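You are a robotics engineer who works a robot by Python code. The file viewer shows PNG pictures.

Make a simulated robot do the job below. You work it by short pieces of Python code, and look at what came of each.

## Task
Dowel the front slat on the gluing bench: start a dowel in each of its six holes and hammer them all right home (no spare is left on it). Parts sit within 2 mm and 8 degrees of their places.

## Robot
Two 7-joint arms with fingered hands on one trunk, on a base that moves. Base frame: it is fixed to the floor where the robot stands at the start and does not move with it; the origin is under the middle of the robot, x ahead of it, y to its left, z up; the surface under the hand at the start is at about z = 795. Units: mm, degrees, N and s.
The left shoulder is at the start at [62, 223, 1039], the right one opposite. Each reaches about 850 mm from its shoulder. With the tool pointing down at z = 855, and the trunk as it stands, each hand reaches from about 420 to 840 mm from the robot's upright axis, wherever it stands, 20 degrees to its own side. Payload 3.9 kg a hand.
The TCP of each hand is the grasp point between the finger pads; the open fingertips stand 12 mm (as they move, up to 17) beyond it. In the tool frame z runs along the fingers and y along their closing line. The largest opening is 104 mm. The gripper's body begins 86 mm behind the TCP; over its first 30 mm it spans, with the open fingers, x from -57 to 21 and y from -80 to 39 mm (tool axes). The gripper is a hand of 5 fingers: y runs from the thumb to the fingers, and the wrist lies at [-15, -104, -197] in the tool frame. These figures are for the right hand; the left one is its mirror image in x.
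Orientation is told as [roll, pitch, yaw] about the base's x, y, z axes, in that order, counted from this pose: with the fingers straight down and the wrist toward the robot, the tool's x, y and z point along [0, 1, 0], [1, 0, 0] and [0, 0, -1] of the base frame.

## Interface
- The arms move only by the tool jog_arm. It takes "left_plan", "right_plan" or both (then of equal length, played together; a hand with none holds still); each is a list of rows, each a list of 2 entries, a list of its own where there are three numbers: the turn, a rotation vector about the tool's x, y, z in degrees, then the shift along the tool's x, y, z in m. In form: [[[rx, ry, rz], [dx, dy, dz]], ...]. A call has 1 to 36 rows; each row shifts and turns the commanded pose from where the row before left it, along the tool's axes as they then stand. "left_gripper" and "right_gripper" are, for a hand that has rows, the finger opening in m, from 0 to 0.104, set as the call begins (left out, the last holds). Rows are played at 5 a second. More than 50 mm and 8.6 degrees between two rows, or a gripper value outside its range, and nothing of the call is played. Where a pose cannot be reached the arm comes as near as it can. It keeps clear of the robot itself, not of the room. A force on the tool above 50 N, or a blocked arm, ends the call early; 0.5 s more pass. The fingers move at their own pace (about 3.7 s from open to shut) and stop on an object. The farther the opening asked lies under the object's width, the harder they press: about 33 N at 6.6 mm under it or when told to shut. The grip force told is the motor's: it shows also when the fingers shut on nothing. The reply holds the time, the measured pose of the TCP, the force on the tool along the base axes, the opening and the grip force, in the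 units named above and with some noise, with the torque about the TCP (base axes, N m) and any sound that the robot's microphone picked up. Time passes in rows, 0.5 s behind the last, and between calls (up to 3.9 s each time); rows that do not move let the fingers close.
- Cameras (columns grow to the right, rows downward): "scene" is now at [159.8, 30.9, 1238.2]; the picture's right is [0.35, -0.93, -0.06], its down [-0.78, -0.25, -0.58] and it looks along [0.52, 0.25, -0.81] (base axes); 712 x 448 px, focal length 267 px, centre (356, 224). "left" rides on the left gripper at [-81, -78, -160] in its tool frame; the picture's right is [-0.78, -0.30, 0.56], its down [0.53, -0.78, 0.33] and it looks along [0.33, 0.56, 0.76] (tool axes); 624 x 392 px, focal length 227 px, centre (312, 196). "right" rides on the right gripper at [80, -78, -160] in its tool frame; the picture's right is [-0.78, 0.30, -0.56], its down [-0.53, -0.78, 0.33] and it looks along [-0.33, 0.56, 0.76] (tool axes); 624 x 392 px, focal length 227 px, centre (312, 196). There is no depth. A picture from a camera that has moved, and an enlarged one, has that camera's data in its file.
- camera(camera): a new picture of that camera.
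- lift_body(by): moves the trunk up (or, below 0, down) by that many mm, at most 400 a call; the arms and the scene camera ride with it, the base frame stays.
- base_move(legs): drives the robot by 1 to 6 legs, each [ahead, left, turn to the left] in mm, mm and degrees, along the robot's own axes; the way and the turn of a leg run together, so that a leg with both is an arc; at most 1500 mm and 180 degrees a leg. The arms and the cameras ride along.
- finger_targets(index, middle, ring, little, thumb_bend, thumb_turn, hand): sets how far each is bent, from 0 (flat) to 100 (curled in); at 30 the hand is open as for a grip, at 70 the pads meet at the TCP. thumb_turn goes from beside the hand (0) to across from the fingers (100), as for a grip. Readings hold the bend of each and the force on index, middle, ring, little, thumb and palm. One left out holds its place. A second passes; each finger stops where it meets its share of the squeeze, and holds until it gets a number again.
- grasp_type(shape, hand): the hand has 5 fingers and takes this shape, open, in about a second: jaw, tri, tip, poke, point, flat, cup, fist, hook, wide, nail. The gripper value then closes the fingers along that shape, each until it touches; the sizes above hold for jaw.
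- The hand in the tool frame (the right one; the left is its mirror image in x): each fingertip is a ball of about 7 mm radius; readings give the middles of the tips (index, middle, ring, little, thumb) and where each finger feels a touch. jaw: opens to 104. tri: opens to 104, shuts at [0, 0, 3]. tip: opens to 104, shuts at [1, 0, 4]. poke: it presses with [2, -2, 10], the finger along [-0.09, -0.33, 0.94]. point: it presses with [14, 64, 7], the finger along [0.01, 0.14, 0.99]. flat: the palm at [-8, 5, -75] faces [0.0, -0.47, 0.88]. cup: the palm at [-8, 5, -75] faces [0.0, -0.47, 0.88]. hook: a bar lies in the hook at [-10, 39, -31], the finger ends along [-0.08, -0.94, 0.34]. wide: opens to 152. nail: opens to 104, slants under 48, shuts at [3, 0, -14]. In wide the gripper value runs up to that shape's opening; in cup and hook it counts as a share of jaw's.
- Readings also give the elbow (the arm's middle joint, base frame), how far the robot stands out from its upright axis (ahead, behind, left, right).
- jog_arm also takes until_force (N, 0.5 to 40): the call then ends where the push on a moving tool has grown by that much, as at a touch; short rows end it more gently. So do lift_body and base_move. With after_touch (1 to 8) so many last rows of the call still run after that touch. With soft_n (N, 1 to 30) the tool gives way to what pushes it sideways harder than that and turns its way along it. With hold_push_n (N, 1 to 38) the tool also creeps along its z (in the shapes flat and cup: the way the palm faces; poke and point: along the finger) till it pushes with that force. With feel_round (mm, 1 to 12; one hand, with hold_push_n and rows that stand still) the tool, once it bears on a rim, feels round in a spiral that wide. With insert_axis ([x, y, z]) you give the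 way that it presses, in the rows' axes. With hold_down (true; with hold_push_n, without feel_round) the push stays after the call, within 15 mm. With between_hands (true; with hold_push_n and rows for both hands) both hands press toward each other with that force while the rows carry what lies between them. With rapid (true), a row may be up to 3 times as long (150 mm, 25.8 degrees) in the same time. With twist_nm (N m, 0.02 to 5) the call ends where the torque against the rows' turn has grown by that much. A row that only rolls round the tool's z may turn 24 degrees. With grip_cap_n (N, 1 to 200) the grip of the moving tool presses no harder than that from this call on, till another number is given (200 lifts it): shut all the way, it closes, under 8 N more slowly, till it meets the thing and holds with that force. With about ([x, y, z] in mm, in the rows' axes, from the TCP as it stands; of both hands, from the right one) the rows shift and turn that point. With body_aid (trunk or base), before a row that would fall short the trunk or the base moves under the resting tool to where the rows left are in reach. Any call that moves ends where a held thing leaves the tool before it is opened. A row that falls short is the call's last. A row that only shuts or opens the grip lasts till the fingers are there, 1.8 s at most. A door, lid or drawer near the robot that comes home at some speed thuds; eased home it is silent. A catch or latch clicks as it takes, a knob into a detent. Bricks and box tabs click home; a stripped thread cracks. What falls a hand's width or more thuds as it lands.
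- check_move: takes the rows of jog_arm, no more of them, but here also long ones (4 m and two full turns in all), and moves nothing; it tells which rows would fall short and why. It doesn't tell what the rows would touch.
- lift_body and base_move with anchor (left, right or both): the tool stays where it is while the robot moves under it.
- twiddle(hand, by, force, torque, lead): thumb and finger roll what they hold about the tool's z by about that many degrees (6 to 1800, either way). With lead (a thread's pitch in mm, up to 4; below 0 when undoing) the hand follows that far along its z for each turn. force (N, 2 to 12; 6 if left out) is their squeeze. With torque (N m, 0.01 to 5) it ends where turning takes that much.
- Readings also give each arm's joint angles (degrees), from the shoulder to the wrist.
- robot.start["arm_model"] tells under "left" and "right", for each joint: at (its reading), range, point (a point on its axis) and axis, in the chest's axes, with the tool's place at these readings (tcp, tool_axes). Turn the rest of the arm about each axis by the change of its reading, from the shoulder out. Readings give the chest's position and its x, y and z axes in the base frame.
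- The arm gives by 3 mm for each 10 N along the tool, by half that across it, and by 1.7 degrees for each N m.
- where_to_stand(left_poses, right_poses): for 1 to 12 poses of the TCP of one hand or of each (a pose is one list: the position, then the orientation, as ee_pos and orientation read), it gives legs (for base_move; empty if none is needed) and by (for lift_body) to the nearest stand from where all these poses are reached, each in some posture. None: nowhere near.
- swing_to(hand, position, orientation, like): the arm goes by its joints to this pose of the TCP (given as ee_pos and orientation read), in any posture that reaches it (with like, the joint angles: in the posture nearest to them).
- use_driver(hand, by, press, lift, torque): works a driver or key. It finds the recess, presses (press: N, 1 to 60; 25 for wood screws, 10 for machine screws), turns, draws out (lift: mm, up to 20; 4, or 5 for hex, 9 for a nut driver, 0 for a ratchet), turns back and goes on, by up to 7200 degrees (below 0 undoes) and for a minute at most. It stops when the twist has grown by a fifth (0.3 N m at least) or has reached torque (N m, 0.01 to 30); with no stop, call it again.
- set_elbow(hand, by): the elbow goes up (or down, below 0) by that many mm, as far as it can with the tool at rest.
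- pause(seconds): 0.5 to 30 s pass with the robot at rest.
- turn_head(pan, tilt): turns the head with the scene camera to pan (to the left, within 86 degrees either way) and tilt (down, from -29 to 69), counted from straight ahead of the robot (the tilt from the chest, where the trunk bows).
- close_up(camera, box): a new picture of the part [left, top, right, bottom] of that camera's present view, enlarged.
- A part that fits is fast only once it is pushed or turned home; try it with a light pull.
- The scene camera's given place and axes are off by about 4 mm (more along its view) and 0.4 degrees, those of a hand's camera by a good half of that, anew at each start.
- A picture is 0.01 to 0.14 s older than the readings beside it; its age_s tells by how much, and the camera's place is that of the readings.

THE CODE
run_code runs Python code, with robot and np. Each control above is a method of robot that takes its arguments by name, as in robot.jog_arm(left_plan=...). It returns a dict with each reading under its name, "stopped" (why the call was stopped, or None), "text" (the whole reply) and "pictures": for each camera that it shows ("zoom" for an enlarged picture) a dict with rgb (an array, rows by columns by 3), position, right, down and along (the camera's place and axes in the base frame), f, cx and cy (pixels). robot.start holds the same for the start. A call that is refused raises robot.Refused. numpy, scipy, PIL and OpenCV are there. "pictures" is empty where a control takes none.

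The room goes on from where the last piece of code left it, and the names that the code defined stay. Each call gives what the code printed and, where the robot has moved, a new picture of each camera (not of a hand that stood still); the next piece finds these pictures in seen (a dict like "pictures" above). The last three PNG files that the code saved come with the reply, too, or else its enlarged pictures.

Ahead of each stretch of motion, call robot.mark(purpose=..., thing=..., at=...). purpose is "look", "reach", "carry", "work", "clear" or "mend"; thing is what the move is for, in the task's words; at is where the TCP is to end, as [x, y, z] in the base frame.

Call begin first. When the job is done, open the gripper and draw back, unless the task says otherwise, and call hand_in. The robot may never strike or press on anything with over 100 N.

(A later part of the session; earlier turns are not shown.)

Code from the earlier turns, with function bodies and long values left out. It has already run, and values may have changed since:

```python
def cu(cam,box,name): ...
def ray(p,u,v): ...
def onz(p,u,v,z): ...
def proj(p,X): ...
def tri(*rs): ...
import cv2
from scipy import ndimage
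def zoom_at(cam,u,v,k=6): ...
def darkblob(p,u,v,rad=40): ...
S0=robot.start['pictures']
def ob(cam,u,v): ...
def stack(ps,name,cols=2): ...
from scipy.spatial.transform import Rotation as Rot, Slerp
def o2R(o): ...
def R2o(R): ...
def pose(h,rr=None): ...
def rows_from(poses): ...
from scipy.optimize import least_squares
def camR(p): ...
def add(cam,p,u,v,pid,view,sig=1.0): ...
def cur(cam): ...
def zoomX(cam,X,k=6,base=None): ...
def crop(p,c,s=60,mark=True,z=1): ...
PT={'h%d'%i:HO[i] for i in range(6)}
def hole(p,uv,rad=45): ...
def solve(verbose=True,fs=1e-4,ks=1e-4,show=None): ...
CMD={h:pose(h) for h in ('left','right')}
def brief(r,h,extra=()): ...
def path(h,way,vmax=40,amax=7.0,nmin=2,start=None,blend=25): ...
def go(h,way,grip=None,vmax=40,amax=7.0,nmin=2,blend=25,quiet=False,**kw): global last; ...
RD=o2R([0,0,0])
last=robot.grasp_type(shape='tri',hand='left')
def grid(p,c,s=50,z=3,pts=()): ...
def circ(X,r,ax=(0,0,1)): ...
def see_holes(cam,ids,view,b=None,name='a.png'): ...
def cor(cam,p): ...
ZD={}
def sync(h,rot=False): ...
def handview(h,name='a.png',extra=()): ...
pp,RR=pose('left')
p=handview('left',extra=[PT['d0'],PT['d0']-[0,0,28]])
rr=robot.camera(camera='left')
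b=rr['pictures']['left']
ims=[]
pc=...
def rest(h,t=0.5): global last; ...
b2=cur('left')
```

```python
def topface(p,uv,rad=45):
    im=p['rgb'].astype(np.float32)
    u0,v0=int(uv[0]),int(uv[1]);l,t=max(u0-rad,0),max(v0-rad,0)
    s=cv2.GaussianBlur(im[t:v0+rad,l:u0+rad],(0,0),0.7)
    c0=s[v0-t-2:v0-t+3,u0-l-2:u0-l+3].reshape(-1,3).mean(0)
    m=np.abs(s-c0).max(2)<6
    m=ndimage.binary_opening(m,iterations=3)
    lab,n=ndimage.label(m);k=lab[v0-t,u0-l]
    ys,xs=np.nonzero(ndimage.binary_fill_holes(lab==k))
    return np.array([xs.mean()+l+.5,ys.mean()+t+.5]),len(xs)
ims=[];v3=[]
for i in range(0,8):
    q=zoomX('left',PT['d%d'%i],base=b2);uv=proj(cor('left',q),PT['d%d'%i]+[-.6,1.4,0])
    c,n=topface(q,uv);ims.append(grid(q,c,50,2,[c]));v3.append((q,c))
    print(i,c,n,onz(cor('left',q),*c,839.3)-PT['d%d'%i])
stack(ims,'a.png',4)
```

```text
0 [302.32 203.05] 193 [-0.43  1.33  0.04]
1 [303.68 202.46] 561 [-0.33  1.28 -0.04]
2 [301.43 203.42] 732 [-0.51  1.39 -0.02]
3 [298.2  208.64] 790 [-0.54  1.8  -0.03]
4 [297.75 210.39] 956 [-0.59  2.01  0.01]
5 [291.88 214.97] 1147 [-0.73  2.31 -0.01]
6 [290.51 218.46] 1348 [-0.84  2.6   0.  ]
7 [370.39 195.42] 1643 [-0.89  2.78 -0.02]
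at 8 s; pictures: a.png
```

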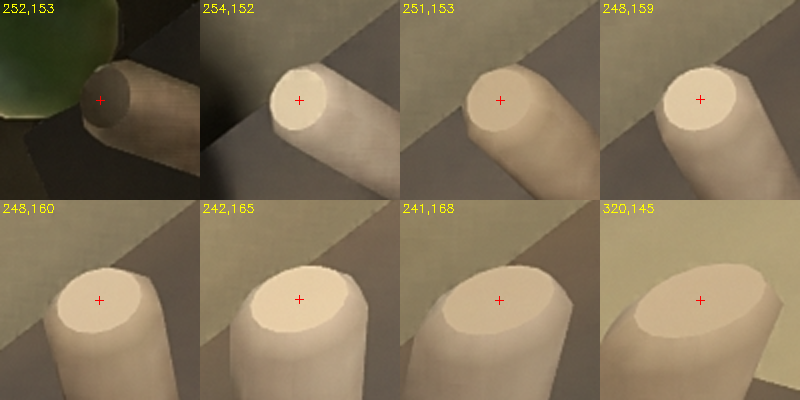

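```python
for i,(q,c) in enumerate(v3):
    if i: add('left',q,*c,'d%d'%i,3,0.7)
Z=[[0,0,0],[0,0,0]]
def still(h,n=1,grip=None,quiet=False,**kw):
    global last
    a={h+'_plan':[Z]*n}
    if grip is not None: a[h+'_gripper']=grip/1000
    last=robot.jog_arm(**a,**kw)
    if not quiet: brief(last,h)
still('left',1,grip=0,grip_cap_n=7)
p=handview('left')
```

```text
t 8.8 stopped: None
ee_pos [406.1, 71.9, 835.3] | orientation [-0.1, 0.1, 0.0] | ft_force [-1.3, 0.1, -0.2] | moment [-0.01, 0.0, 0.02] | gripper_width 0.0 | finger_force 7.2 | finger forces [1.1, 1.1, 0.0, 0.1, 0.7, 0.1] | fingertips [[-8.3, 2.8, 4.7], [10.3, 3.1, 4.5], [25.8, -7.1, -56.3], [37.2, -7.9, -62.5], [-0.1, -6.5, 3.3]] | joint angles [95.4, 33.1, -86.0, 136.2, 51.2, -100.8, 98.0]
  + left_mean force : [0.03, -0.02, -0.07]
  + left_touch : [[-3.1, 3.0, 2.4], [2.7, 3.7, 3.2], None, None, [0.2, 0.3, 2.9]]
  + right_mean force : [0.01, 0.05, -0.16]
  + left joints allow a turn about the tool's z of : [260.0, -70.0]
at 9 s; pictures: scene, left, a.png
```

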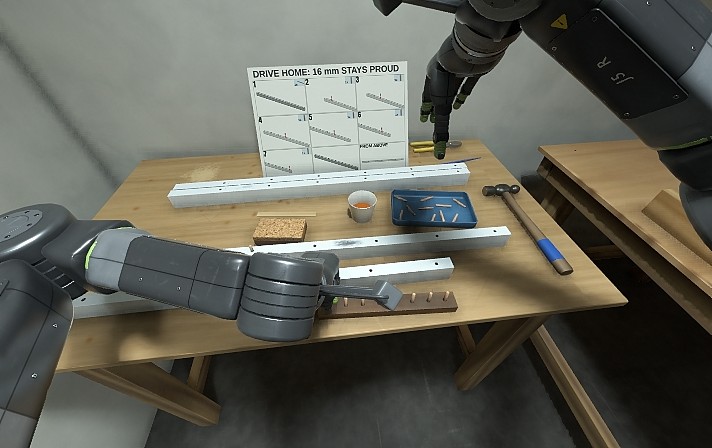

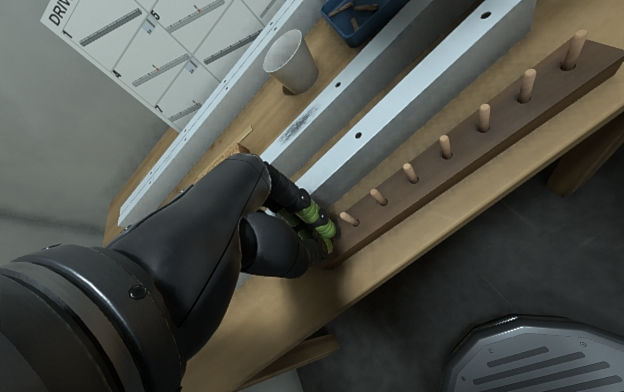

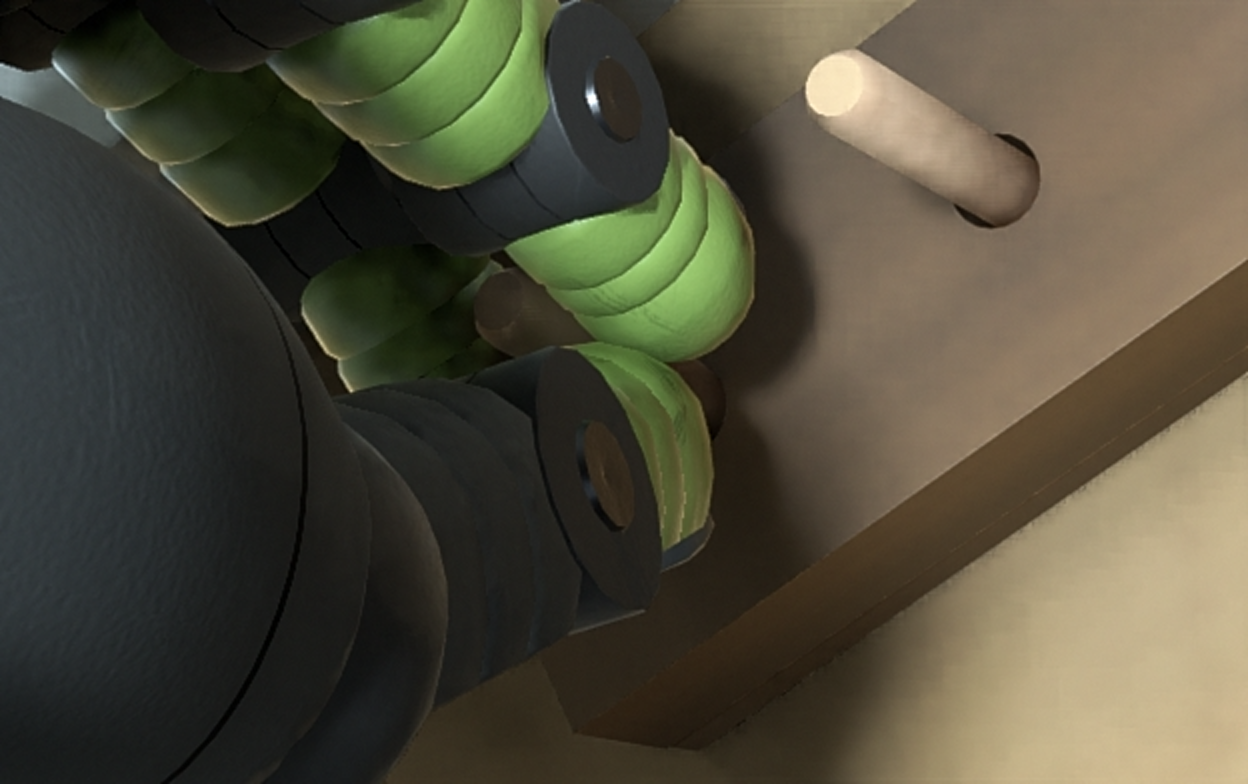

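```python
robot.mark(purpose='mend',thing='dowel in the rack (grip anew with a fingertip pinch)',at=[406.5,71.5,858])
still('left',1,grip=18,quiet=True)
sync('left')
go('left',[([406.5,71.5,858],RD)],vmax=15)
last=robot.grasp_type(shape='tip',hand='left');brief(last,'left')
still('left',1,grip=20)
p=handview('left',extra=[PT['d0'],PT['d0']-[0,0,28]])
```

```text
t 11.1 stopped: None
ee_pos [406.9, 70.8, 857.8] | orientation [0.0, 0.1, 0.0] | ft_force [0.4, -0.3, -1.1] | moment [0.01, 0.01, 0.01] | gripper_width 17.8 | finger_force 0.1 | finger forces [1.0, 1.1, 0.0, 0.1, 0.1, 0.1] | fingertips [[-7.9, 15.7, 3.6], [9.0, 16.0, 4.2], [25.8, -7.1, -56.3], [35.6, -8.1, -62.0], [0.9, -16.9, 2.9]] | joint angles [97.7, 32.7, -82.9, 135.8, 55.4, -102.3, 97.2]
  + left_touch : [[-3.2, 19.1, 0.0], [2.9, 19.6, 1.4], None, None, None]
  + left joints allow a turn about the tool's z of : [260.0, -120.0]
t 12.0 stopped: None
ee_pos [406.7, 70.7, 857.4] | orientation [-0.1, 0.1, 0.0] | ft_force [-0.7, 0.2, -0.6] | moment [0.0, -0.02, 0.02] | gripper_width 97.9 | finger_force 0.1 | finger forces [0.1, 0.0, 0.0, 0.0, 0.0, 0.1] | fingertips [[-1.4, 57.8, 2.5], [8.9, -4.5, -44.2], [25.8, -7.1, -56.3], [35.6, -8.1, -62.0], [0.7, -58.2, 1.8]] | joint angles [97.7, 32.7, -82.9, 135.9, 55.4, -102.3, 97.2]
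t 14.4 stopped: None
ee_pos [406.7, 70.8, 857.4] | orientation [-0.1, 0.1, 0.0] | ft_force [0.4, -1.1, -0.1] | moment [-0.02, 0.03, 0.01] | gripper_width 20.1 | finger_force 0.0 | finger forces [0.0, 0.0, 0.0, 0.1, 0.1, 0.1] | fingertips [[-1.5, 16.1, 4.2], [7.6, -3.8, -46.7], [25.2, -6.2, -55.1], [35.7, -9.2, -62.1], [-0.1, -17.9, 3.4]] | joint angles [97.7, 32.7, -82.9, 135.9, 55.4, -102.3, 97.2]
  + left_mean force : [0.0, 0.05, -0.21]
  + right_mean force : [0.1, 0.08, 0.0]
  + left joints allow a turn about the tool's z of : [260.0, -120.0]
at 14 s; pictures: scene, left, a.png
```

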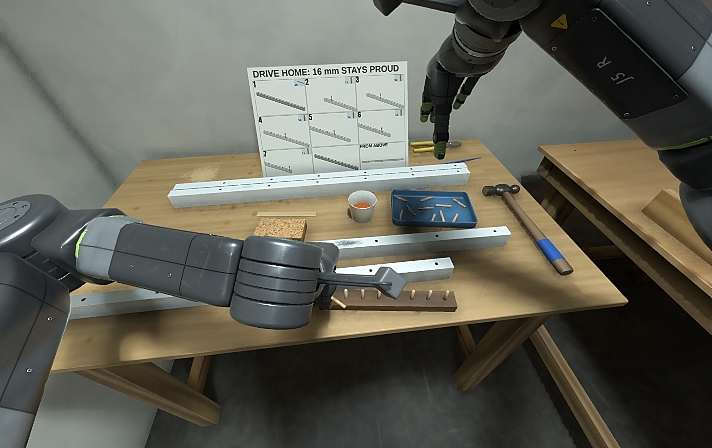

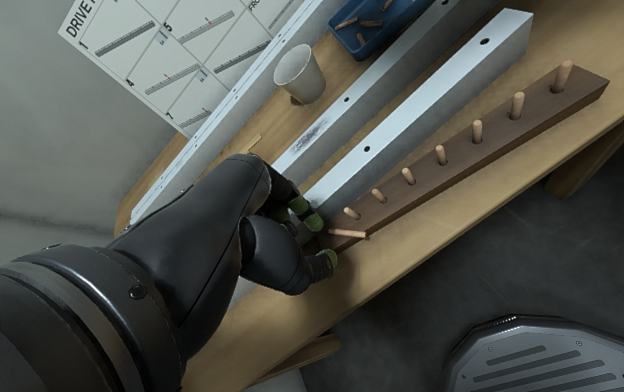

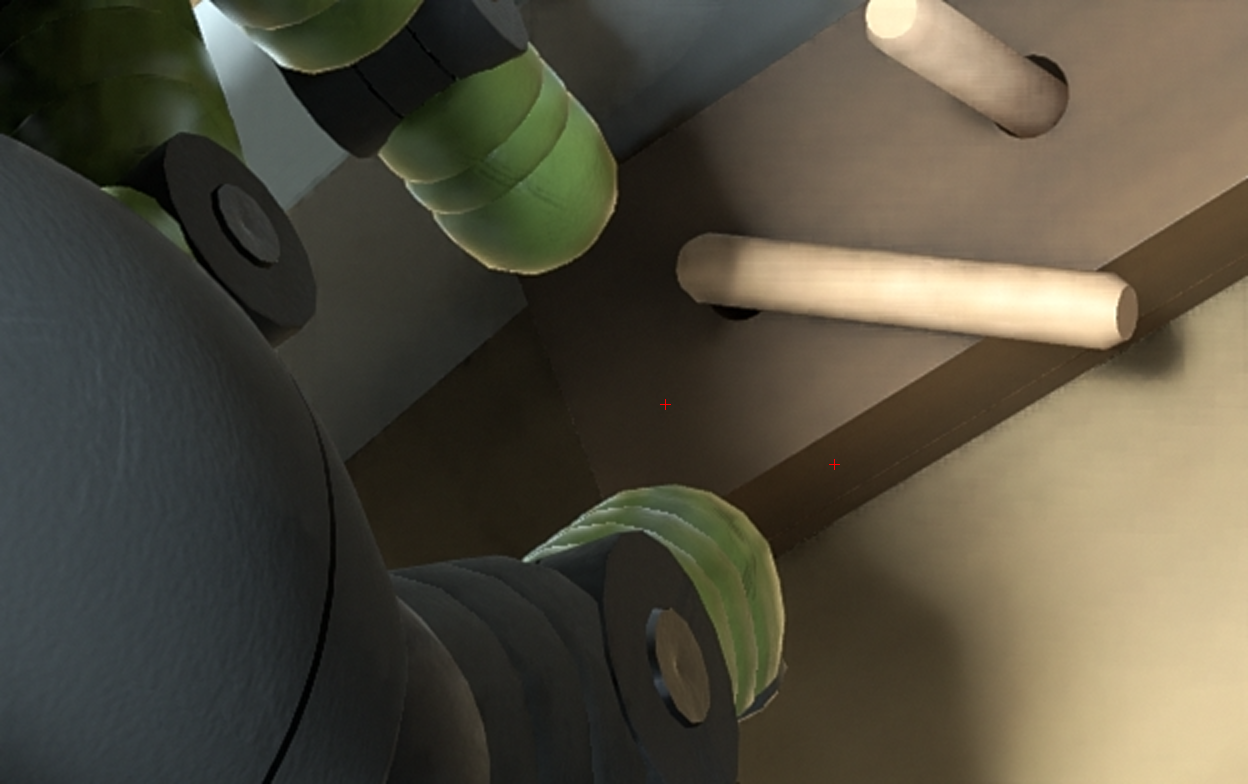

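```python
def pnp(cam,p,pairs,sp=1.0,sr=0.15):
    """refine the pose of the (corrected) camera from known points; pairs: (zoom pic,uv,X)"""
    pc=cor(cam,p);R=camR(pc)
    def res(x):
        r=[]
        for q,uv,X in pairs:
            c=Rot.from_rotvec(-x[3:],degrees=True).apply(R.T@(X-pc['position']-x[:3]))
            r+=list((np.array([q['cx'],q['cy']])+q['f']*c[:2]/c[2]-uv)/1.0)
        return np.concatenate([r,x[:3]/sp,x[3:]/sr])
    s=least_squares(res,np.zeros(6));return s.x,s.fun[:-6]
b=cur('left');print(b['position']-pose('left')[0])
see_holes('left',['h4','h5','g1','g2'],4,b)
ims=[];E={}
for i,(u,v) in zip(range(1,8),[(346.5,210),(374,193),(405,171.5),(439,148.5),(476.5,123),(519,95.5),(567.5,64)]):
    q=zoom_at('left',u,v);o,d=ray(b,u,v);uv=proj(q,o+200*d)
    c,n=topface(q,uv);ims.append(grid(q,c,50,2,[c]))
    E[i]=onz(cor('left',q),*c,839.3);print(i,c,n,E[i],E[i]-PT['d%d'%i])
stack(ims,'b.png',4)
pc=cor('left',p)
A=onz(pc,697/2,266/2,815);B=onz(pc,1127/2,312/2,815);print(A,B,np.linalg.norm(A-B))
q=zoomX('scene',[410,40,815]);stack([q],'c.png',1);Sq=q
```

```text
[-78.3 -81.  161.7]
left h4 [311.77 196.72] [312.55 196.04] 1050 [ 0.03 -0.15  0.  ]
left h5 [312.87 195.35] [316.06 193.36] 1646 [-0.06 -0.38  0.  ]
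left g1 [309.43 195.64] [310.45 193.92] 638 [ 0.22 -0.31  0.  ]
1 [314.44 195.56] 416 [424.95  41.53 839.3 ] [14.95  0.69 -0.04]
2 [314.89 185.32] 569 [425.99  11.49 839.3 ] [12.67  0.4  -0.02]
3 [313.11 189.72] 600 [427.23 -18.52 839.3 ] [10.66  0.31 -0.03]
4 [313.22 190.98] 729 [428.33 -48.55 839.3 ] [8.53 0.02 0.01]
5 [318.28 193.4 ] 856 [429.25 -78.53 839.3 ] [ 6.2  -0.12 -0.01]
6 [314.51 190.05] 1067 [ 430.14 -108.51  839.3 ] [ 3.84 -0.27  0.  ]
7 [308.18 189.96] 1288 [ 430.89 -138.55  839.3 ] [ 1.36 -0.55 -0.02]
[427.11  74.13 815.  ] [404.61  41.57 815.  ] 39.5762275924594
at 14 s; pictures: a.png, b.png, c.png
```

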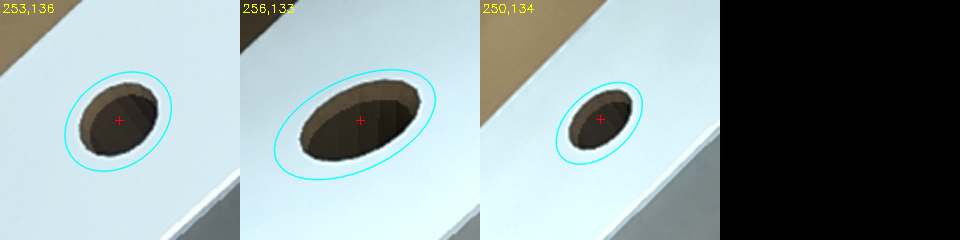

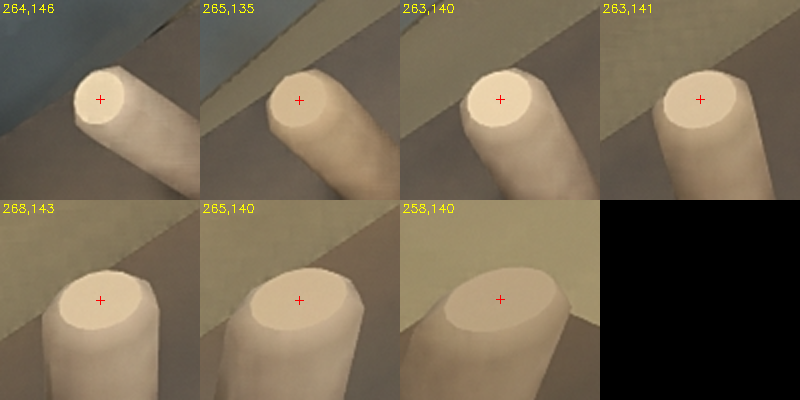

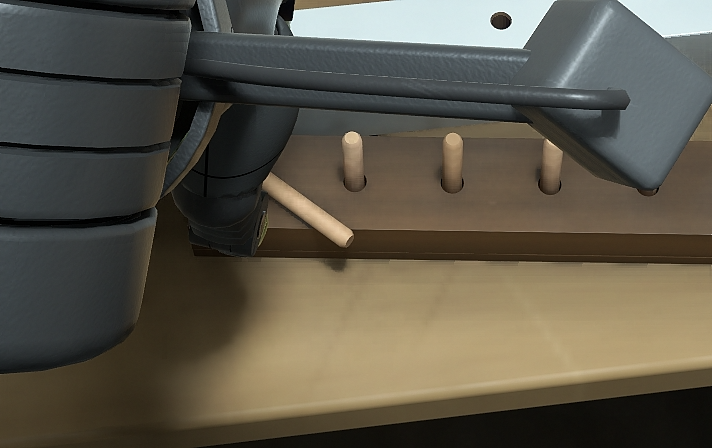

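```python
robot.mark(purpose='reach',thing='dowel in the rack',at=[425.6,43.6,833.5])
sync('left')
go('left',[([425.6,43.6,857],RD),([425.6,43.6,833.5],RD)],grip=15,vmax=12,blend=4)
p=handview('left',extra=[E[1],E[1]-[0,0,10],E[1]-[0,0,28]])
print(p['position']-pose('left')[0])
```

```text
t 16.0 stopped: None
ee_pos [426.2, 43.7, 834.3] | orientation [-0.1, 0.1, 0.0] | ft_force [0.2, 0.0, 0.5] | moment [-0.04, -0.01, -0.01] | gripper_width 15.6 | finger_force 0.0 | finger forces [0.0, 0.2, 0.0, 0.1, 0.0, 0.1] | fingertips [[-0.5, 14.1, 3.7], [9.6, -4.0, -47.0], [24.8, -7.2, -56.0], [37.3, -8.2, -61.9], [0.7, -15.1, 2.8]] | joint angles [95.9, 27.8, -86.7, 129.9, 50.8, -99.9, 97.5]
  + left joints allow a turn about the tool's z of : [250.0, -80.0]
[-79.1 -79.5 159.6]
at 16 s; pictures: scene, left, a.png
```

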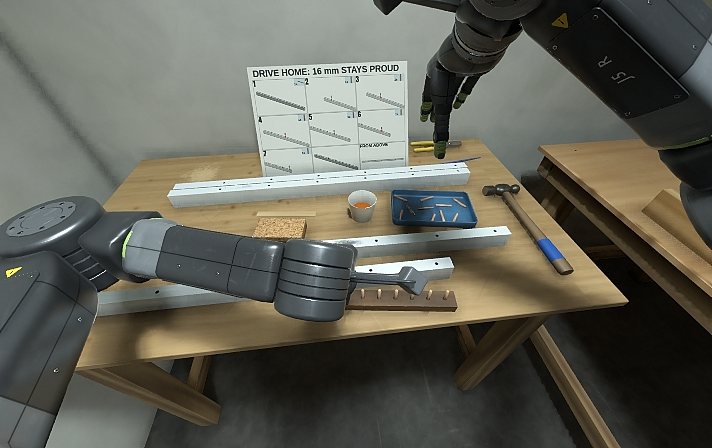

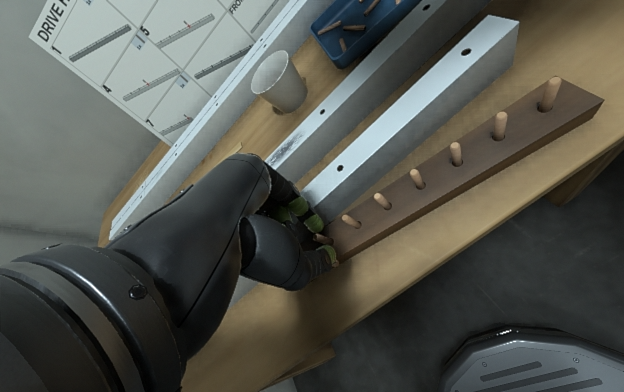

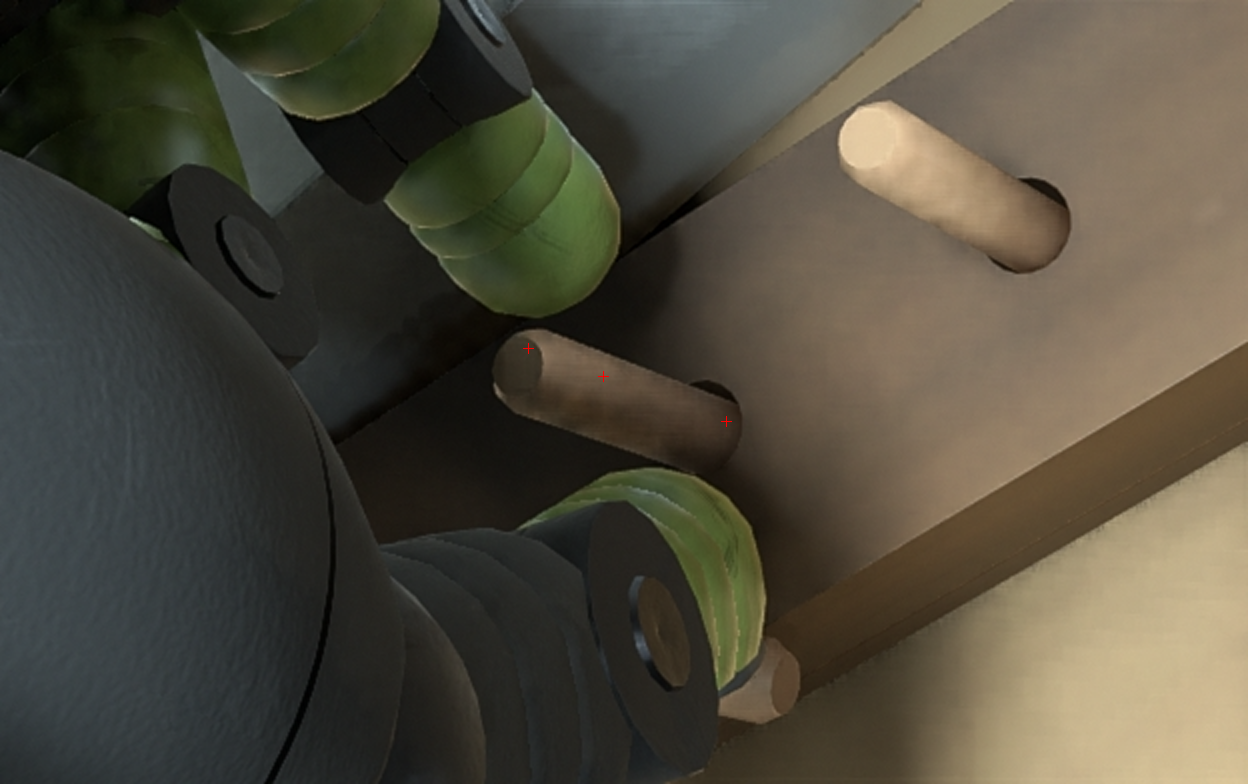

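```python
pre=p
still('left',1,grip=0,grip_cap_n=7.5)
p=handview('left')
```

```text
t 17.6 stopped: None
ee_pos [426.0, 43.9, 834.3] | orientation [-0.1, 0.1, 0.0] | ft_force [0.2, -0.2, 0.9] | moment [-0.01, 0.02, -0.01] | gripper_width 2.7 | finger_force 7.6 | finger forces [6.2, 0.0, 0.0, 0.0, 6.1, 0.1] | fingertips [[-1.5, 9.1, 3.0], [9.0, -3.1, -52.8], [24.5, -6.6, -61.3], [35.8, -8.6, -66.8], [0.3, -6.5, 2.7]] | joint angles [95.9, 27.9, -86.7, 129.9, 50.8, -99.9, 97.5]
  + left_mean force : [0.1, -0.1, 0.1]
  + left_touch : [[-1.0, 4.0, 4.2], None, None, None, [-0.1, -2.5, 2.9]]
  + right_mean force : [0.03, 0.15, 0.17]
  + left joints allow a turn about the tool's z of : [250.0, -80.0]
at 18 s; pictures: scene, left, a.png
```

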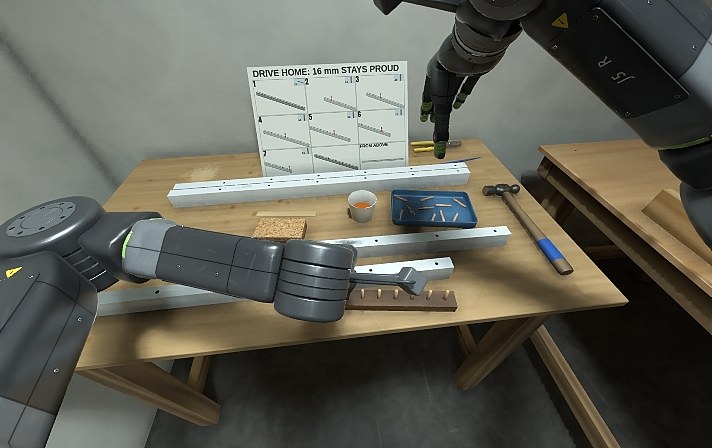

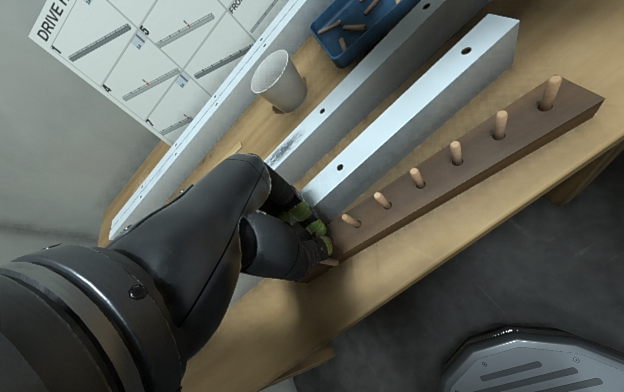

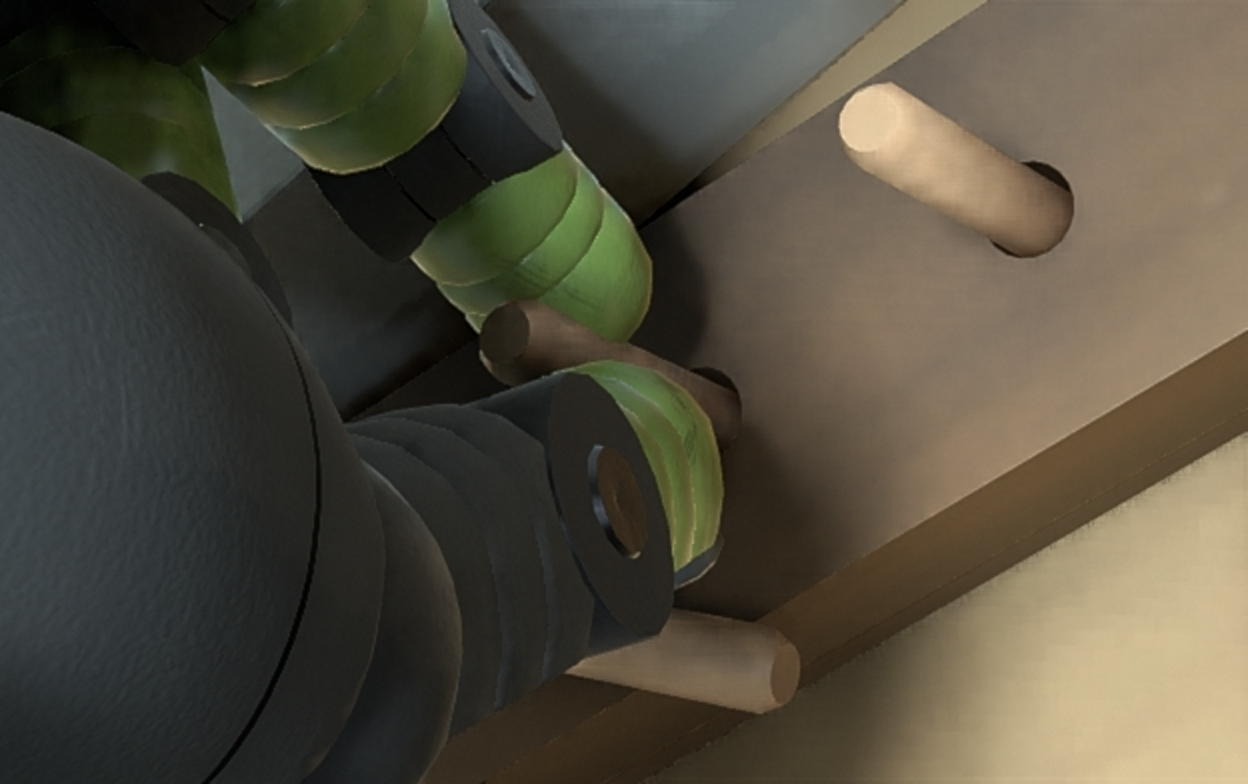

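```python
still('left',1,grip=0,grip_cap_n=15)
p=handview('left')
```

```text
t 18.2 stopped: None
ee_pos [426.1, 43.9, 834.3] | orientation [-0.1, 0.1, 0.0] | ft_force [0.5, 0.6, -0.3] | moment [0.01, -0.02, 0.02] | gripper_width 3.6 | finger_force 15.3 | finger forces [13.9, 0.0, 0.0, 0.0, 13.7, 0.1] | fingertips [[-1.7, 7.7, 3.1], [8.7, -3.1, -58.5], [25.3, -6.2, -63.4], [35.7, -6.2, -70.1], [-0.4, -7.4, 1.7]] | joint angles [95.9, 27.9, -86.7, 129.9, 50.8, -99.9, 97.5]
  + left_mean force : [-0.02, -0.06, 0.17]
  + left_touch : [[-0.9, 4.4, 3.3], None, None, None, [0.4, -2.1, 1.5]]
  + right_mean force : [0.56, 0.21, -0.16]
  + left joints allow a turn about the tool's z of : [250.0, -80.0]
at 18 s; pictures: scene, a.png
```

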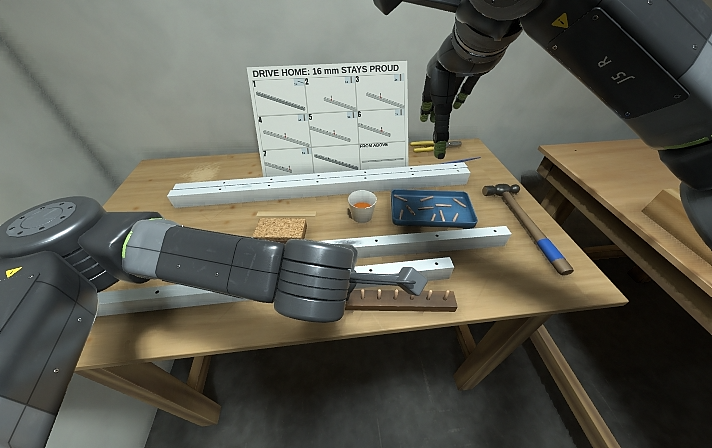

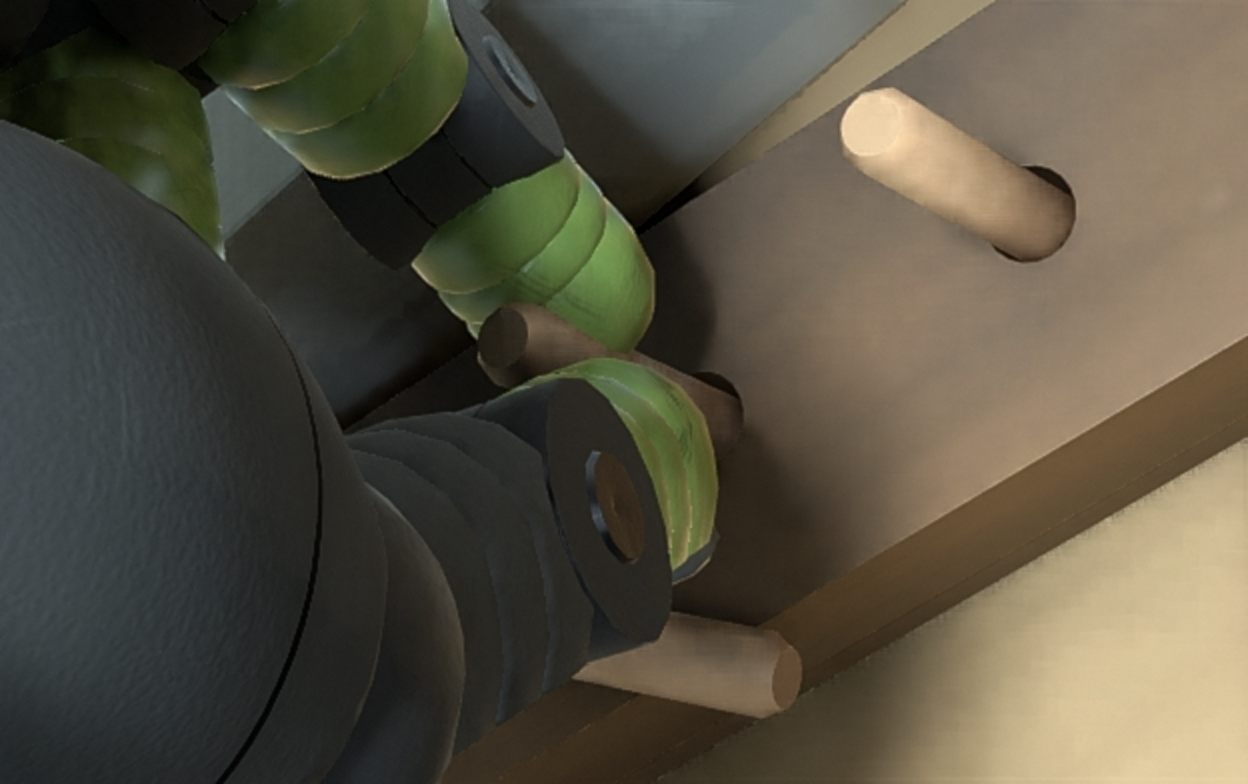

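```python
h0=PT['h0']
robot.mark(purpose='carry',thing='dowel to the first hole of the front slat',at=[float(h0[0]),float(h0[1]+2),866])
pp,_=CMD['left']
def plan_multi(h,parts):
    ps=[CMD[h]]
    for way,kw in parts:
        ps+=path(h,way,start=ps[-1],**kw)[1:]
    return ps
def run(h,ps,grip=None,quiet=False,**kw):
    global last
    a={h+'_plan':rows_from(ps)}
    if grip is not None: a[h+'_gripper']=grip/1000
    last=robot.jog_arm(**a,**kw)
    CMD[h]=ps[-1] if not last['stopped'] else pose(h)
    if not quiet or last['stopped']: brief(last,h)
def carry(h,tgt,R,zc=895):
    pp,R_=CMD[h]
    ps=[CMD[h]]+[(pp+[0,0,d],R_) for d in (4,11,21)]
    d=np.array(tgt[:2])-pp[:2];d/=np.linalg.norm(d)
    ps+=path(h,[([pp[0],pp[1],zc],R_),([tgt[0]-8*d[0],tgt[1]-8*d[1],zc-3],R),(tgt,R)],start=ps[-1],vmax=36,blend=22)[1:]
    return ps
ps=carry('left',[h0[0],h0[1]+2,877],RD)
print(len(ps),robot.check_move(left_plan=rows_from(ps))['text'])
run('left',ps)
p=handview('left',extra=[h0]);print(p['position']-pose('left')[0])
q=zoomX('scene',h0+[0,0,20]);stack([q],'b.png',1)
```

```text
20 every row is in reach
left fingertips at the last pose, as now bent (base frame): [[394.0, 503.0, 876.0], [382.0, 512.0, 937.0], [379.0, 529.0, 943.0], [379.0, 540.0, 949.0], [379.0, 504.0, 877.0]]
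t 23.2 stopped: None
ee_pos [386.2, 503.0, 877.6] | orientation [0.2, -0.2, 0.0] | ft_force [-0.2, 0.0, 0.1] | moment [-0.03, -0.01, 0.0] | gripper_width 3.3 | finger_force 15.2 | finger forces [13.7, 0.0, 0.0, 0.0, 13.7, 0.0] | fingertips [[-1.7, 7.7, 3.1], [8.0, -1.8, -58.8], [24.1, -5.3, -64.9], [37.1, -6.1, -70.4], [-0.9, -7.6, 2.2]] | joint angles [97.8, 108.1, -81.0, 116.4, 87.3, -58.5, 9.9]
  + left_touch : [[-0.9, 4.7, 2.7], None, None, None, [-0.6, -1.7, 2.8]]
  + left joints allow a turn about the tool's z of : [120.0, -90.0]
[-78.  -80.8 158.9]
at 23 s; pictures: scene, left, a.png, b.png
```

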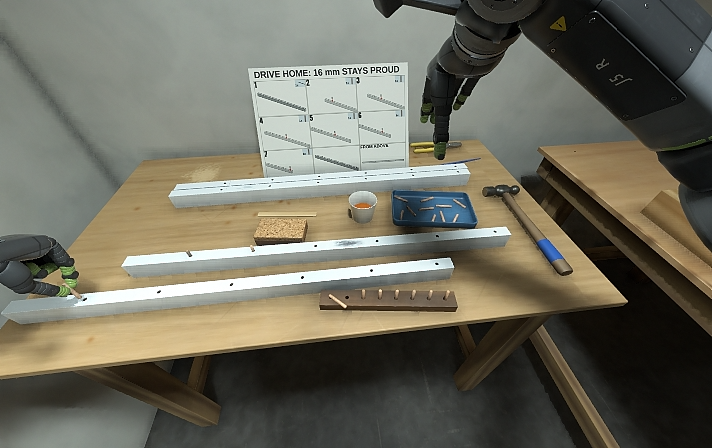

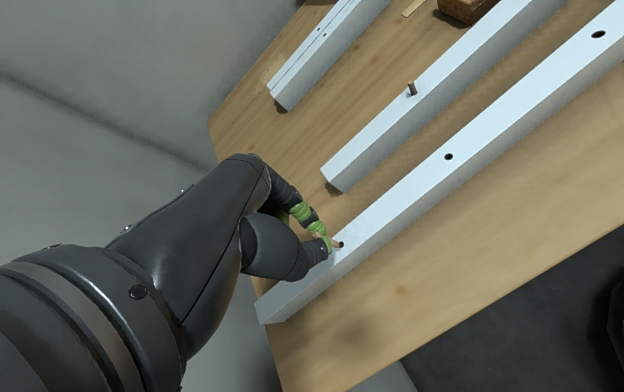

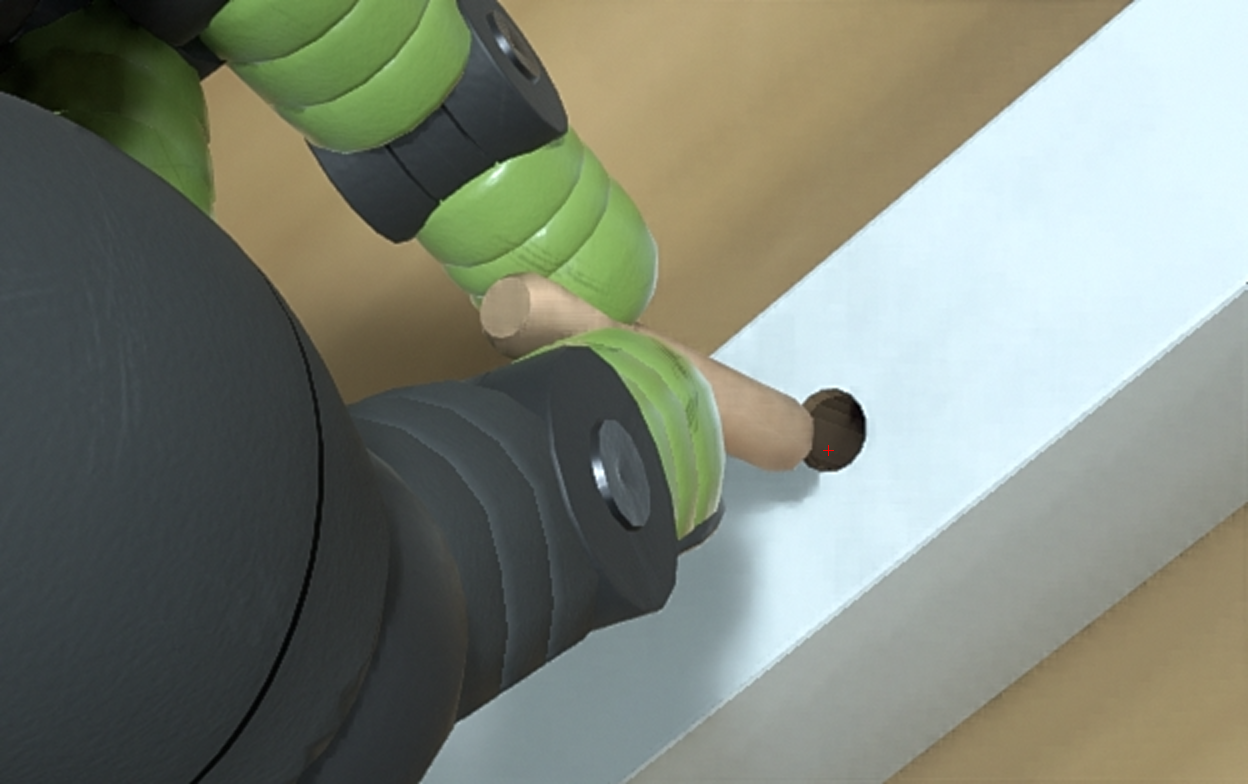

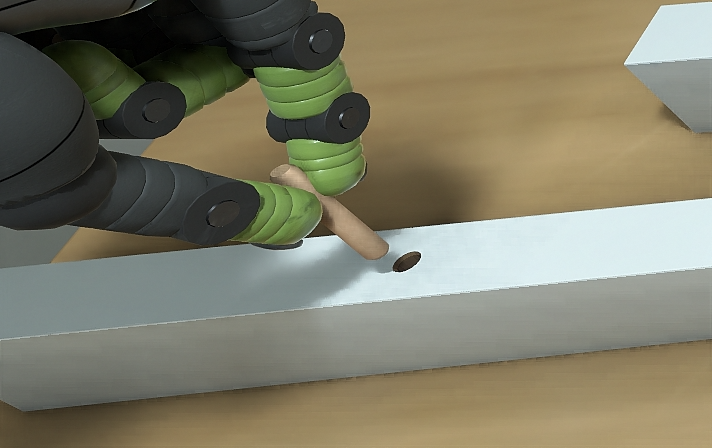

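```python
DR,DC,DL=3.0,0.9,40.0
def dowel_pts(T,a,pc):
    """outline points (3D) with outward 3D hints for a dowel with top T, axis a (pointing down)"""
    v=T+a*20-pc['position'];v/=np.linalg.norm(v)
    s=np.cross(a,v);s/=np.linalg.norm(s);w=np.cross(s,a);w*=-np.sign(w@v)  # w: toward the camera
    P=[];Tn=[];kind=[];C=[]
    for sg in (1,-1):
        for t in np.linspace(2,DL-2,37): P.append(T+a*t+sg*DR*.985*s);Tn.append(a);kind.append(0);C.append(T+a*t)
    for th in np.linspace(0,2*np.pi,20,endpoint=False):
        P.append(T+(DR-DC)*(np.cos(th)*w+np.sin(th)*s));Tn.append(-np.sin(th)*w+np.cos(th)*s);kind.append(1);C.append(T)
    steep=abs(a@v)>0.72
    for th in np.linspace(-.9,.9,13):
        c=T+a*(DL-DC if steep else DL);r_=DR if steep else DR-DC
        P.append(c+r_*(np.cos(th)*w+np.sin(th)*s));Tn.append(-np.sin(th)*w+np.cos(th)*s);kind.append(2);C.append(c-a)
    return np.array(P),np.array(Tn),np.array(kind),np.array(C)
def samp(im,uv): return np.stack([ndimage.map_coordinates(im[...,k],[uv[...,1]-.5,uv[...,0]-.5],order=1,mode='nearest') for k in range(3)],-1)
def dowel_overlay(T,a,pc):
    v=T+a*20-pc['position'];s=np.cross(a,v);s/=np.linalg.norm(s)
    return [proj(pc,circ(T,DR-DC,a)),proj(pc,circ(T+a*(DL-DC),DR,a)),proj(pc,circ(T+a*DL,DR-DC,a))]+[proj(pc,np.array([T+a*DC+g*DR*s,T+a*(DL-DC)+g*DR*s])) for g in (1,-1)]
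def ax_of(x): 
    a=np.array([x[3]/40,x[4]/40,-1.]);return a/np.linalg.norm(a)
def fit_dowel(views,T0,a0,prior=None,its=(9,5,3,3),use_end=False):
    x=np.array([*T0,a0[0]/-a0[2]*40,a0[1]/-a0[2]*40])
    for rng in its:
        M=[]
        for pc in views:
            im=cv2.GaussianBlur(pc['rgb'].astype(np.float32),(0,0),0.6)
            P,Tn,kd,C=dowel_pts(x[:3],ax_of(x),pc);uv=proj(pc,P);t=proj(pc,P+.1*Tn)-uv;t/=np.linalg.norm(t,axis=1)[:,None]
            n=np.stack([-t[:,1],t[:,0]],1);n*=np.sign(((uv-proj(pc,C))*n).sum(1))[:,None]
            ds=np.arange(-rng,rng+.01,.25)
            Q=uv[:,None]+ds[None,:,None]*n[:,None]
            ci=samp(im,Q-1.0*n[:,None]);co=samp(im,Q+1.0*n[:,None]);c2=samp(im,Q-2.5*n[:,None]);c3=samp(im,Q+3*n[:,None])
            tan=(c2[...,0]>1.1*c2[...,1])&(c2[...,1]>1.08*c2[...,2])&(c2[...,0]>30)
            g=np.linalg.norm(ci-co,axis=-1)*tan
            j=g.argmax(1);ar=np.arange(len(j));o=c3[ar,j]
            ok=(g[ar,j]>7)&(j>0)&(j<len(ds)-1)&~((o[:,1]>o[:,0]*1.08)&(o[:,1]>o[:,2]*1.3)&(kd==0)&(np.linalg.norm(C-x[:3],axis=1)>5))
            if not use_end: ok&=kd!=2
            M.append((pc,ok,Q[ar,j],n))
        def res(x):
            r=[((proj(pc,dowel_pts(x[:3],ax_of(x),pc)[0])-q)*n).sum(1)[ok]/1.0 for pc,ok,q,n in M]
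            if prior: r.append(prior(x[:3],ax_of(x)))
            return np.concatenate(r)
        s=least_squares(res,x,loss='cauchy',f_scale=1.0);x=s.x
    sd=np.sqrt(np.diag(np.linalg.pinv(s.jac.T@s.jac)))
    return x[:3],ax_of(x),M,sd
def fit_hole(pc,X,r_=3.4,its=(14,6,3,3)):
    X=np.array(X,float);im=cv2.GaussianBlur(pc['rgb'].astype(np.float32),(0,0),0.6)
    for rng in its:
        uv=proj(pc,circ(X,r_))[:-1];t=np.roll(uv,-1,0)-np.roll(uv,1,0);t/=np.linalg.norm(t,axis=1)[:,None]
        n=np.stack([-t[:,1],t[:,0]],1);n*=np.sign(((uv-proj(pc,X))*n).sum(1))[:,None]
        ds=np.arange(-rng,rng+.01,.25);Q=uv[:,None]+ds[None,:,None]*n[:,None]
        ci=samp(im,Q-n[:,None]);co=samp(im,Q+n[:,None]);c2=samp(im,Q-2*n[:,None]);c3=samp(im,Q+3*n[:,None])
        good=(c3[...,2]>.82*c3[...,0])&(c2[...,0]<.62*c3[...,0])
        g=(co-ci).sum(-1)*good;j=g.argmax(1);ar=np.arange(len(j));ok=(g[ar,j]>25)&(j>0)&(j<len(ds)-1);q=Q[ar,j]
        s=least_squares(lambda x:((proj(pc,circ([x[0],x[1],X[2]],r_))[:-1]-q)*n).sum(1)[ok],X[:2],loss='cauchy');X[:2]=s.x
    return X,ok.sum(),np.mean(s.fun)
def shifted(pc,d):
    q=dict(pc);q['position']=pc['position']+d;return q
def show_fit(views,T,a,M,Hx,name='a.png'):
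    ims=[]
    for pc,(_,ok,qq,n) in zip(views,M):
        c=proj(pc,T+a*24);span=np.abs(proj(pc,T-a*8)-c).max();z=max(2,int(330/span));s=int(360/z)
        im=grid(pc,c,s,z,dowel_overlay(T,a,pc)+([proj(pc,circ(Hx,3.4))] if Hx is not None else []))
        for e in qq[ok]: cv2.circle(im,tuple(np.round((e-np.round(c)+s)*z-.5).astype(int)),1,(255,0,0),-1)
        ims.append(im)
    stack(ims,name,2 if len(ims)>1 else 1)
pc=cor('left',p);qc=cor('scene',q)
Xh,n1,m1=fit_hole(pc,h0);Xs,n2,m2=fit_hole(qc,h0);print(Xh,n1,m1,Xs,n2,m2)
qc=shifted(qc,Xh-Xs)
T0=onz(pc,505/2,307/2,pc['position'][2]-155.5);B0=onz(pc,790/2,437/2,T0[2]-40);print(T0,B0)
T,a,M,sd=fit_dowel([pc,qc],T0,B0-T0,its=(4,3,3))
print(T,a,T+a*40,sd,'top-cam',T-pc['position'])
show_fit([pc,qc],T,a,M,Xh)
```

```text
[388.66 501.45 833.96] 30 0.08277749320071913 [386.68 501.87 833.96] 40 -0.043824605711634164
[389.49 502.15 880.71] [387.09 502.14 840.71]
[388.49 501.17 882.57] [-0.05  0.02 -1.  ] [386.62 501.8  842.62] [0.11 0.14 0.18 0.2  0.22] top-cam [  80.21   78.51 -153.64]
at 23 s; pictures: a.png
```

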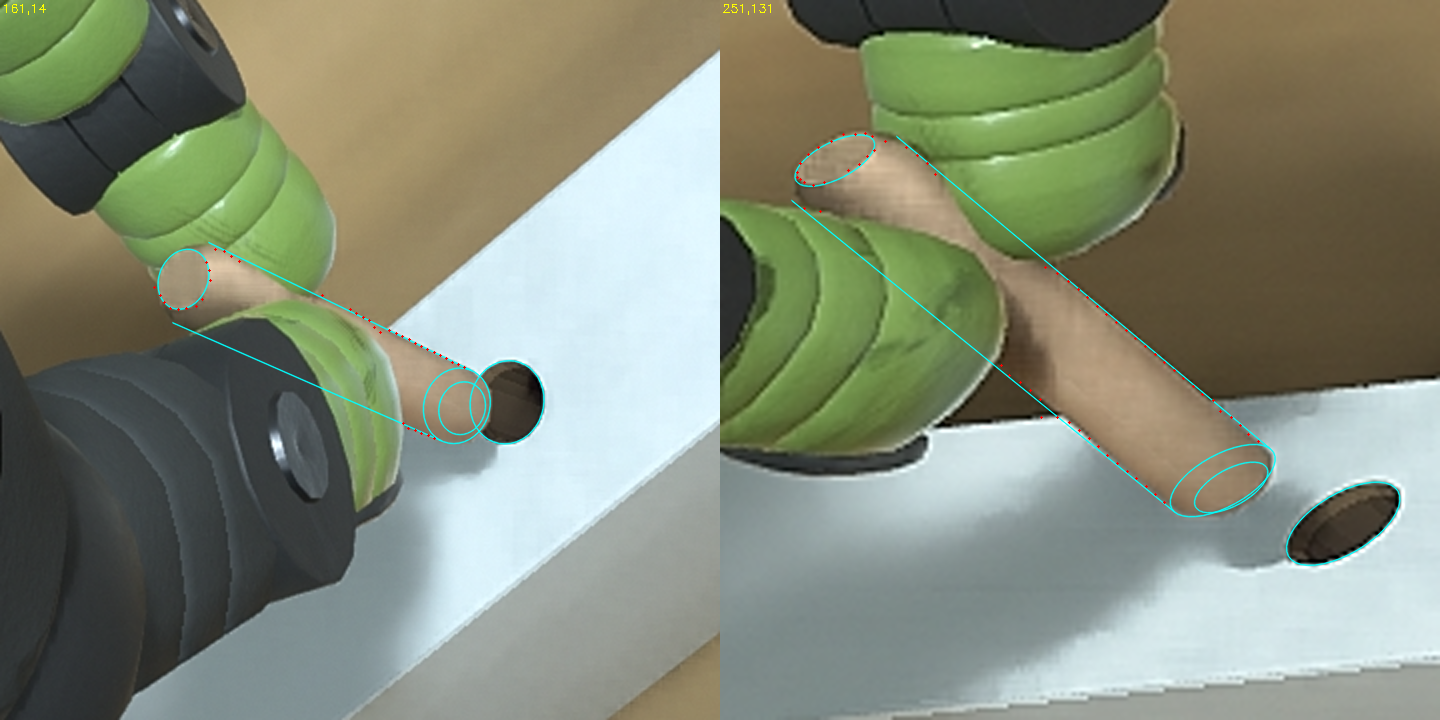

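```python
def align(h,T,a,Xh,gap=2.0,**kw):
    pp,RR=pose(h);Bm=T+a*40
    Q=Rot.align_vectors([[0,0,-1]],[a])[0].as_matrix()
    tgt=Xh+[0,0,gap]+Q@(pp-Bm)
    c,Rc=CMD[h]
    go(h,[(c+tgt-pp,Q@Rc)],**kw)
    DIN[h]=(RR.T@(T-pp),RR.T@a)
DIN={}
def measure(h,Xhole,scene=True,name='a.png',its=(9,5,3,3),r_=3.4,zt=None):
    pp,RR=pose(h);T0=pp+RR@DIN[h][0];a0=RR@DIN[h][1]
    pc=cor(h,zoomX(h,T0+a0*22))
    Xh,n1,_=fit_hole(pc,Xhole,r_,its=(16,10,6,3,3));views=[pc];n2=None
    if scene:
        qc=cor('scene',zoomX('scene',T0+a0*22));Xs,n2,_=fit_hole(qc,Xhole,r_);views.append(shifted(qc,Xh-Xs))
    return pc,views,Xh,n1,n2,T0,a0
CAMD={}
def remember(h,pc,T,a): CAMD[h]=(camR(pc).T@(T-pc['position']),camR(pc).T@a)
def look(h,Xhole,scene=True,name='a.png',its=(6,4,3,3),r_=3.4,sz=0.6,sa=1.5):
    b=cur(h);bc=cor(h,b);T0=bc['position']+camR(bc)@CAMD[h][0];a0=camR(bc)@CAMD[h][1]
    pc=cor(h,zoomX(h,T0+a0*22,base=b))
    Xh,n1,_=fit_hole(pc,Xhole,r_,its=(16,10,6,3,3));views=[pc];n2=None
    if scene:
        qc=cor('scene',zoomX('scene',T0+a0*22));Xs,n2,_=fit_hole(qc,Xhole,r_);views.append(shifted(qc,Xh-Xs))
    T,a,M,sd=fit_dowel(views,T0,a0,prior=lambda T,a:np.array([(T-T0)@a0/sz,*((a-a0)*40/sa)]),its=its,use_end=True)
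    print('hole',Xh,n1,n2,'end-hole',T+a*40-Xh,'lean',np.degrees(a[:2]),'top moved',T-T0,'sd',sd)
    show_fit(views,T,a,M,Xh,name)
    return pc,T,a,Xh
remember('left',pc,T,a)
align('left',T,a,Xh,gap=2.5)
pc,T,a,Xh=look('left',h0)
```

```text
t 23.9 stopped: None
ee_pos [385.1, 504.4, 871.8] | orientation [-0.7, -2.7, 0.0] | ft_force [-0.2, 0.8, 0.1] | moment [0.02, 0.0, 0.04] | gripper_width 3.3 | finger_force 14.9 | finger forces [13.7, 0.0, 0.0, 0.0, 13.7, 0.0] | fingertips [[-1.7, 7.7, 3.1], [8.0, -1.8, -58.8], [24.1, -5.3, -64.9], [37.1, -6.1, -70.4], [-0.9, -7.6, 2.2]] | joint angles [97.8, 110.0, -83.2, 116.9, 87.8, -53.8, 8.8]
  + left_touch : [[-1.1, 4.2, 2.7], None, None, None, [-1.2, -2.0, 3.1]]
  + left joints allow a turn about the tool's z of : [180.0, -100.0]
hole [388.12 502.17 833.96] 28 37 end-hole [0.15 0.76 4.13] lean [-0.64 -0.05] top moved [-0.13 -0.32  0.72] sd [0.11 0.12 0.14 0.13 0.12]
at 24 s; pictures: scene, left, a.png
```

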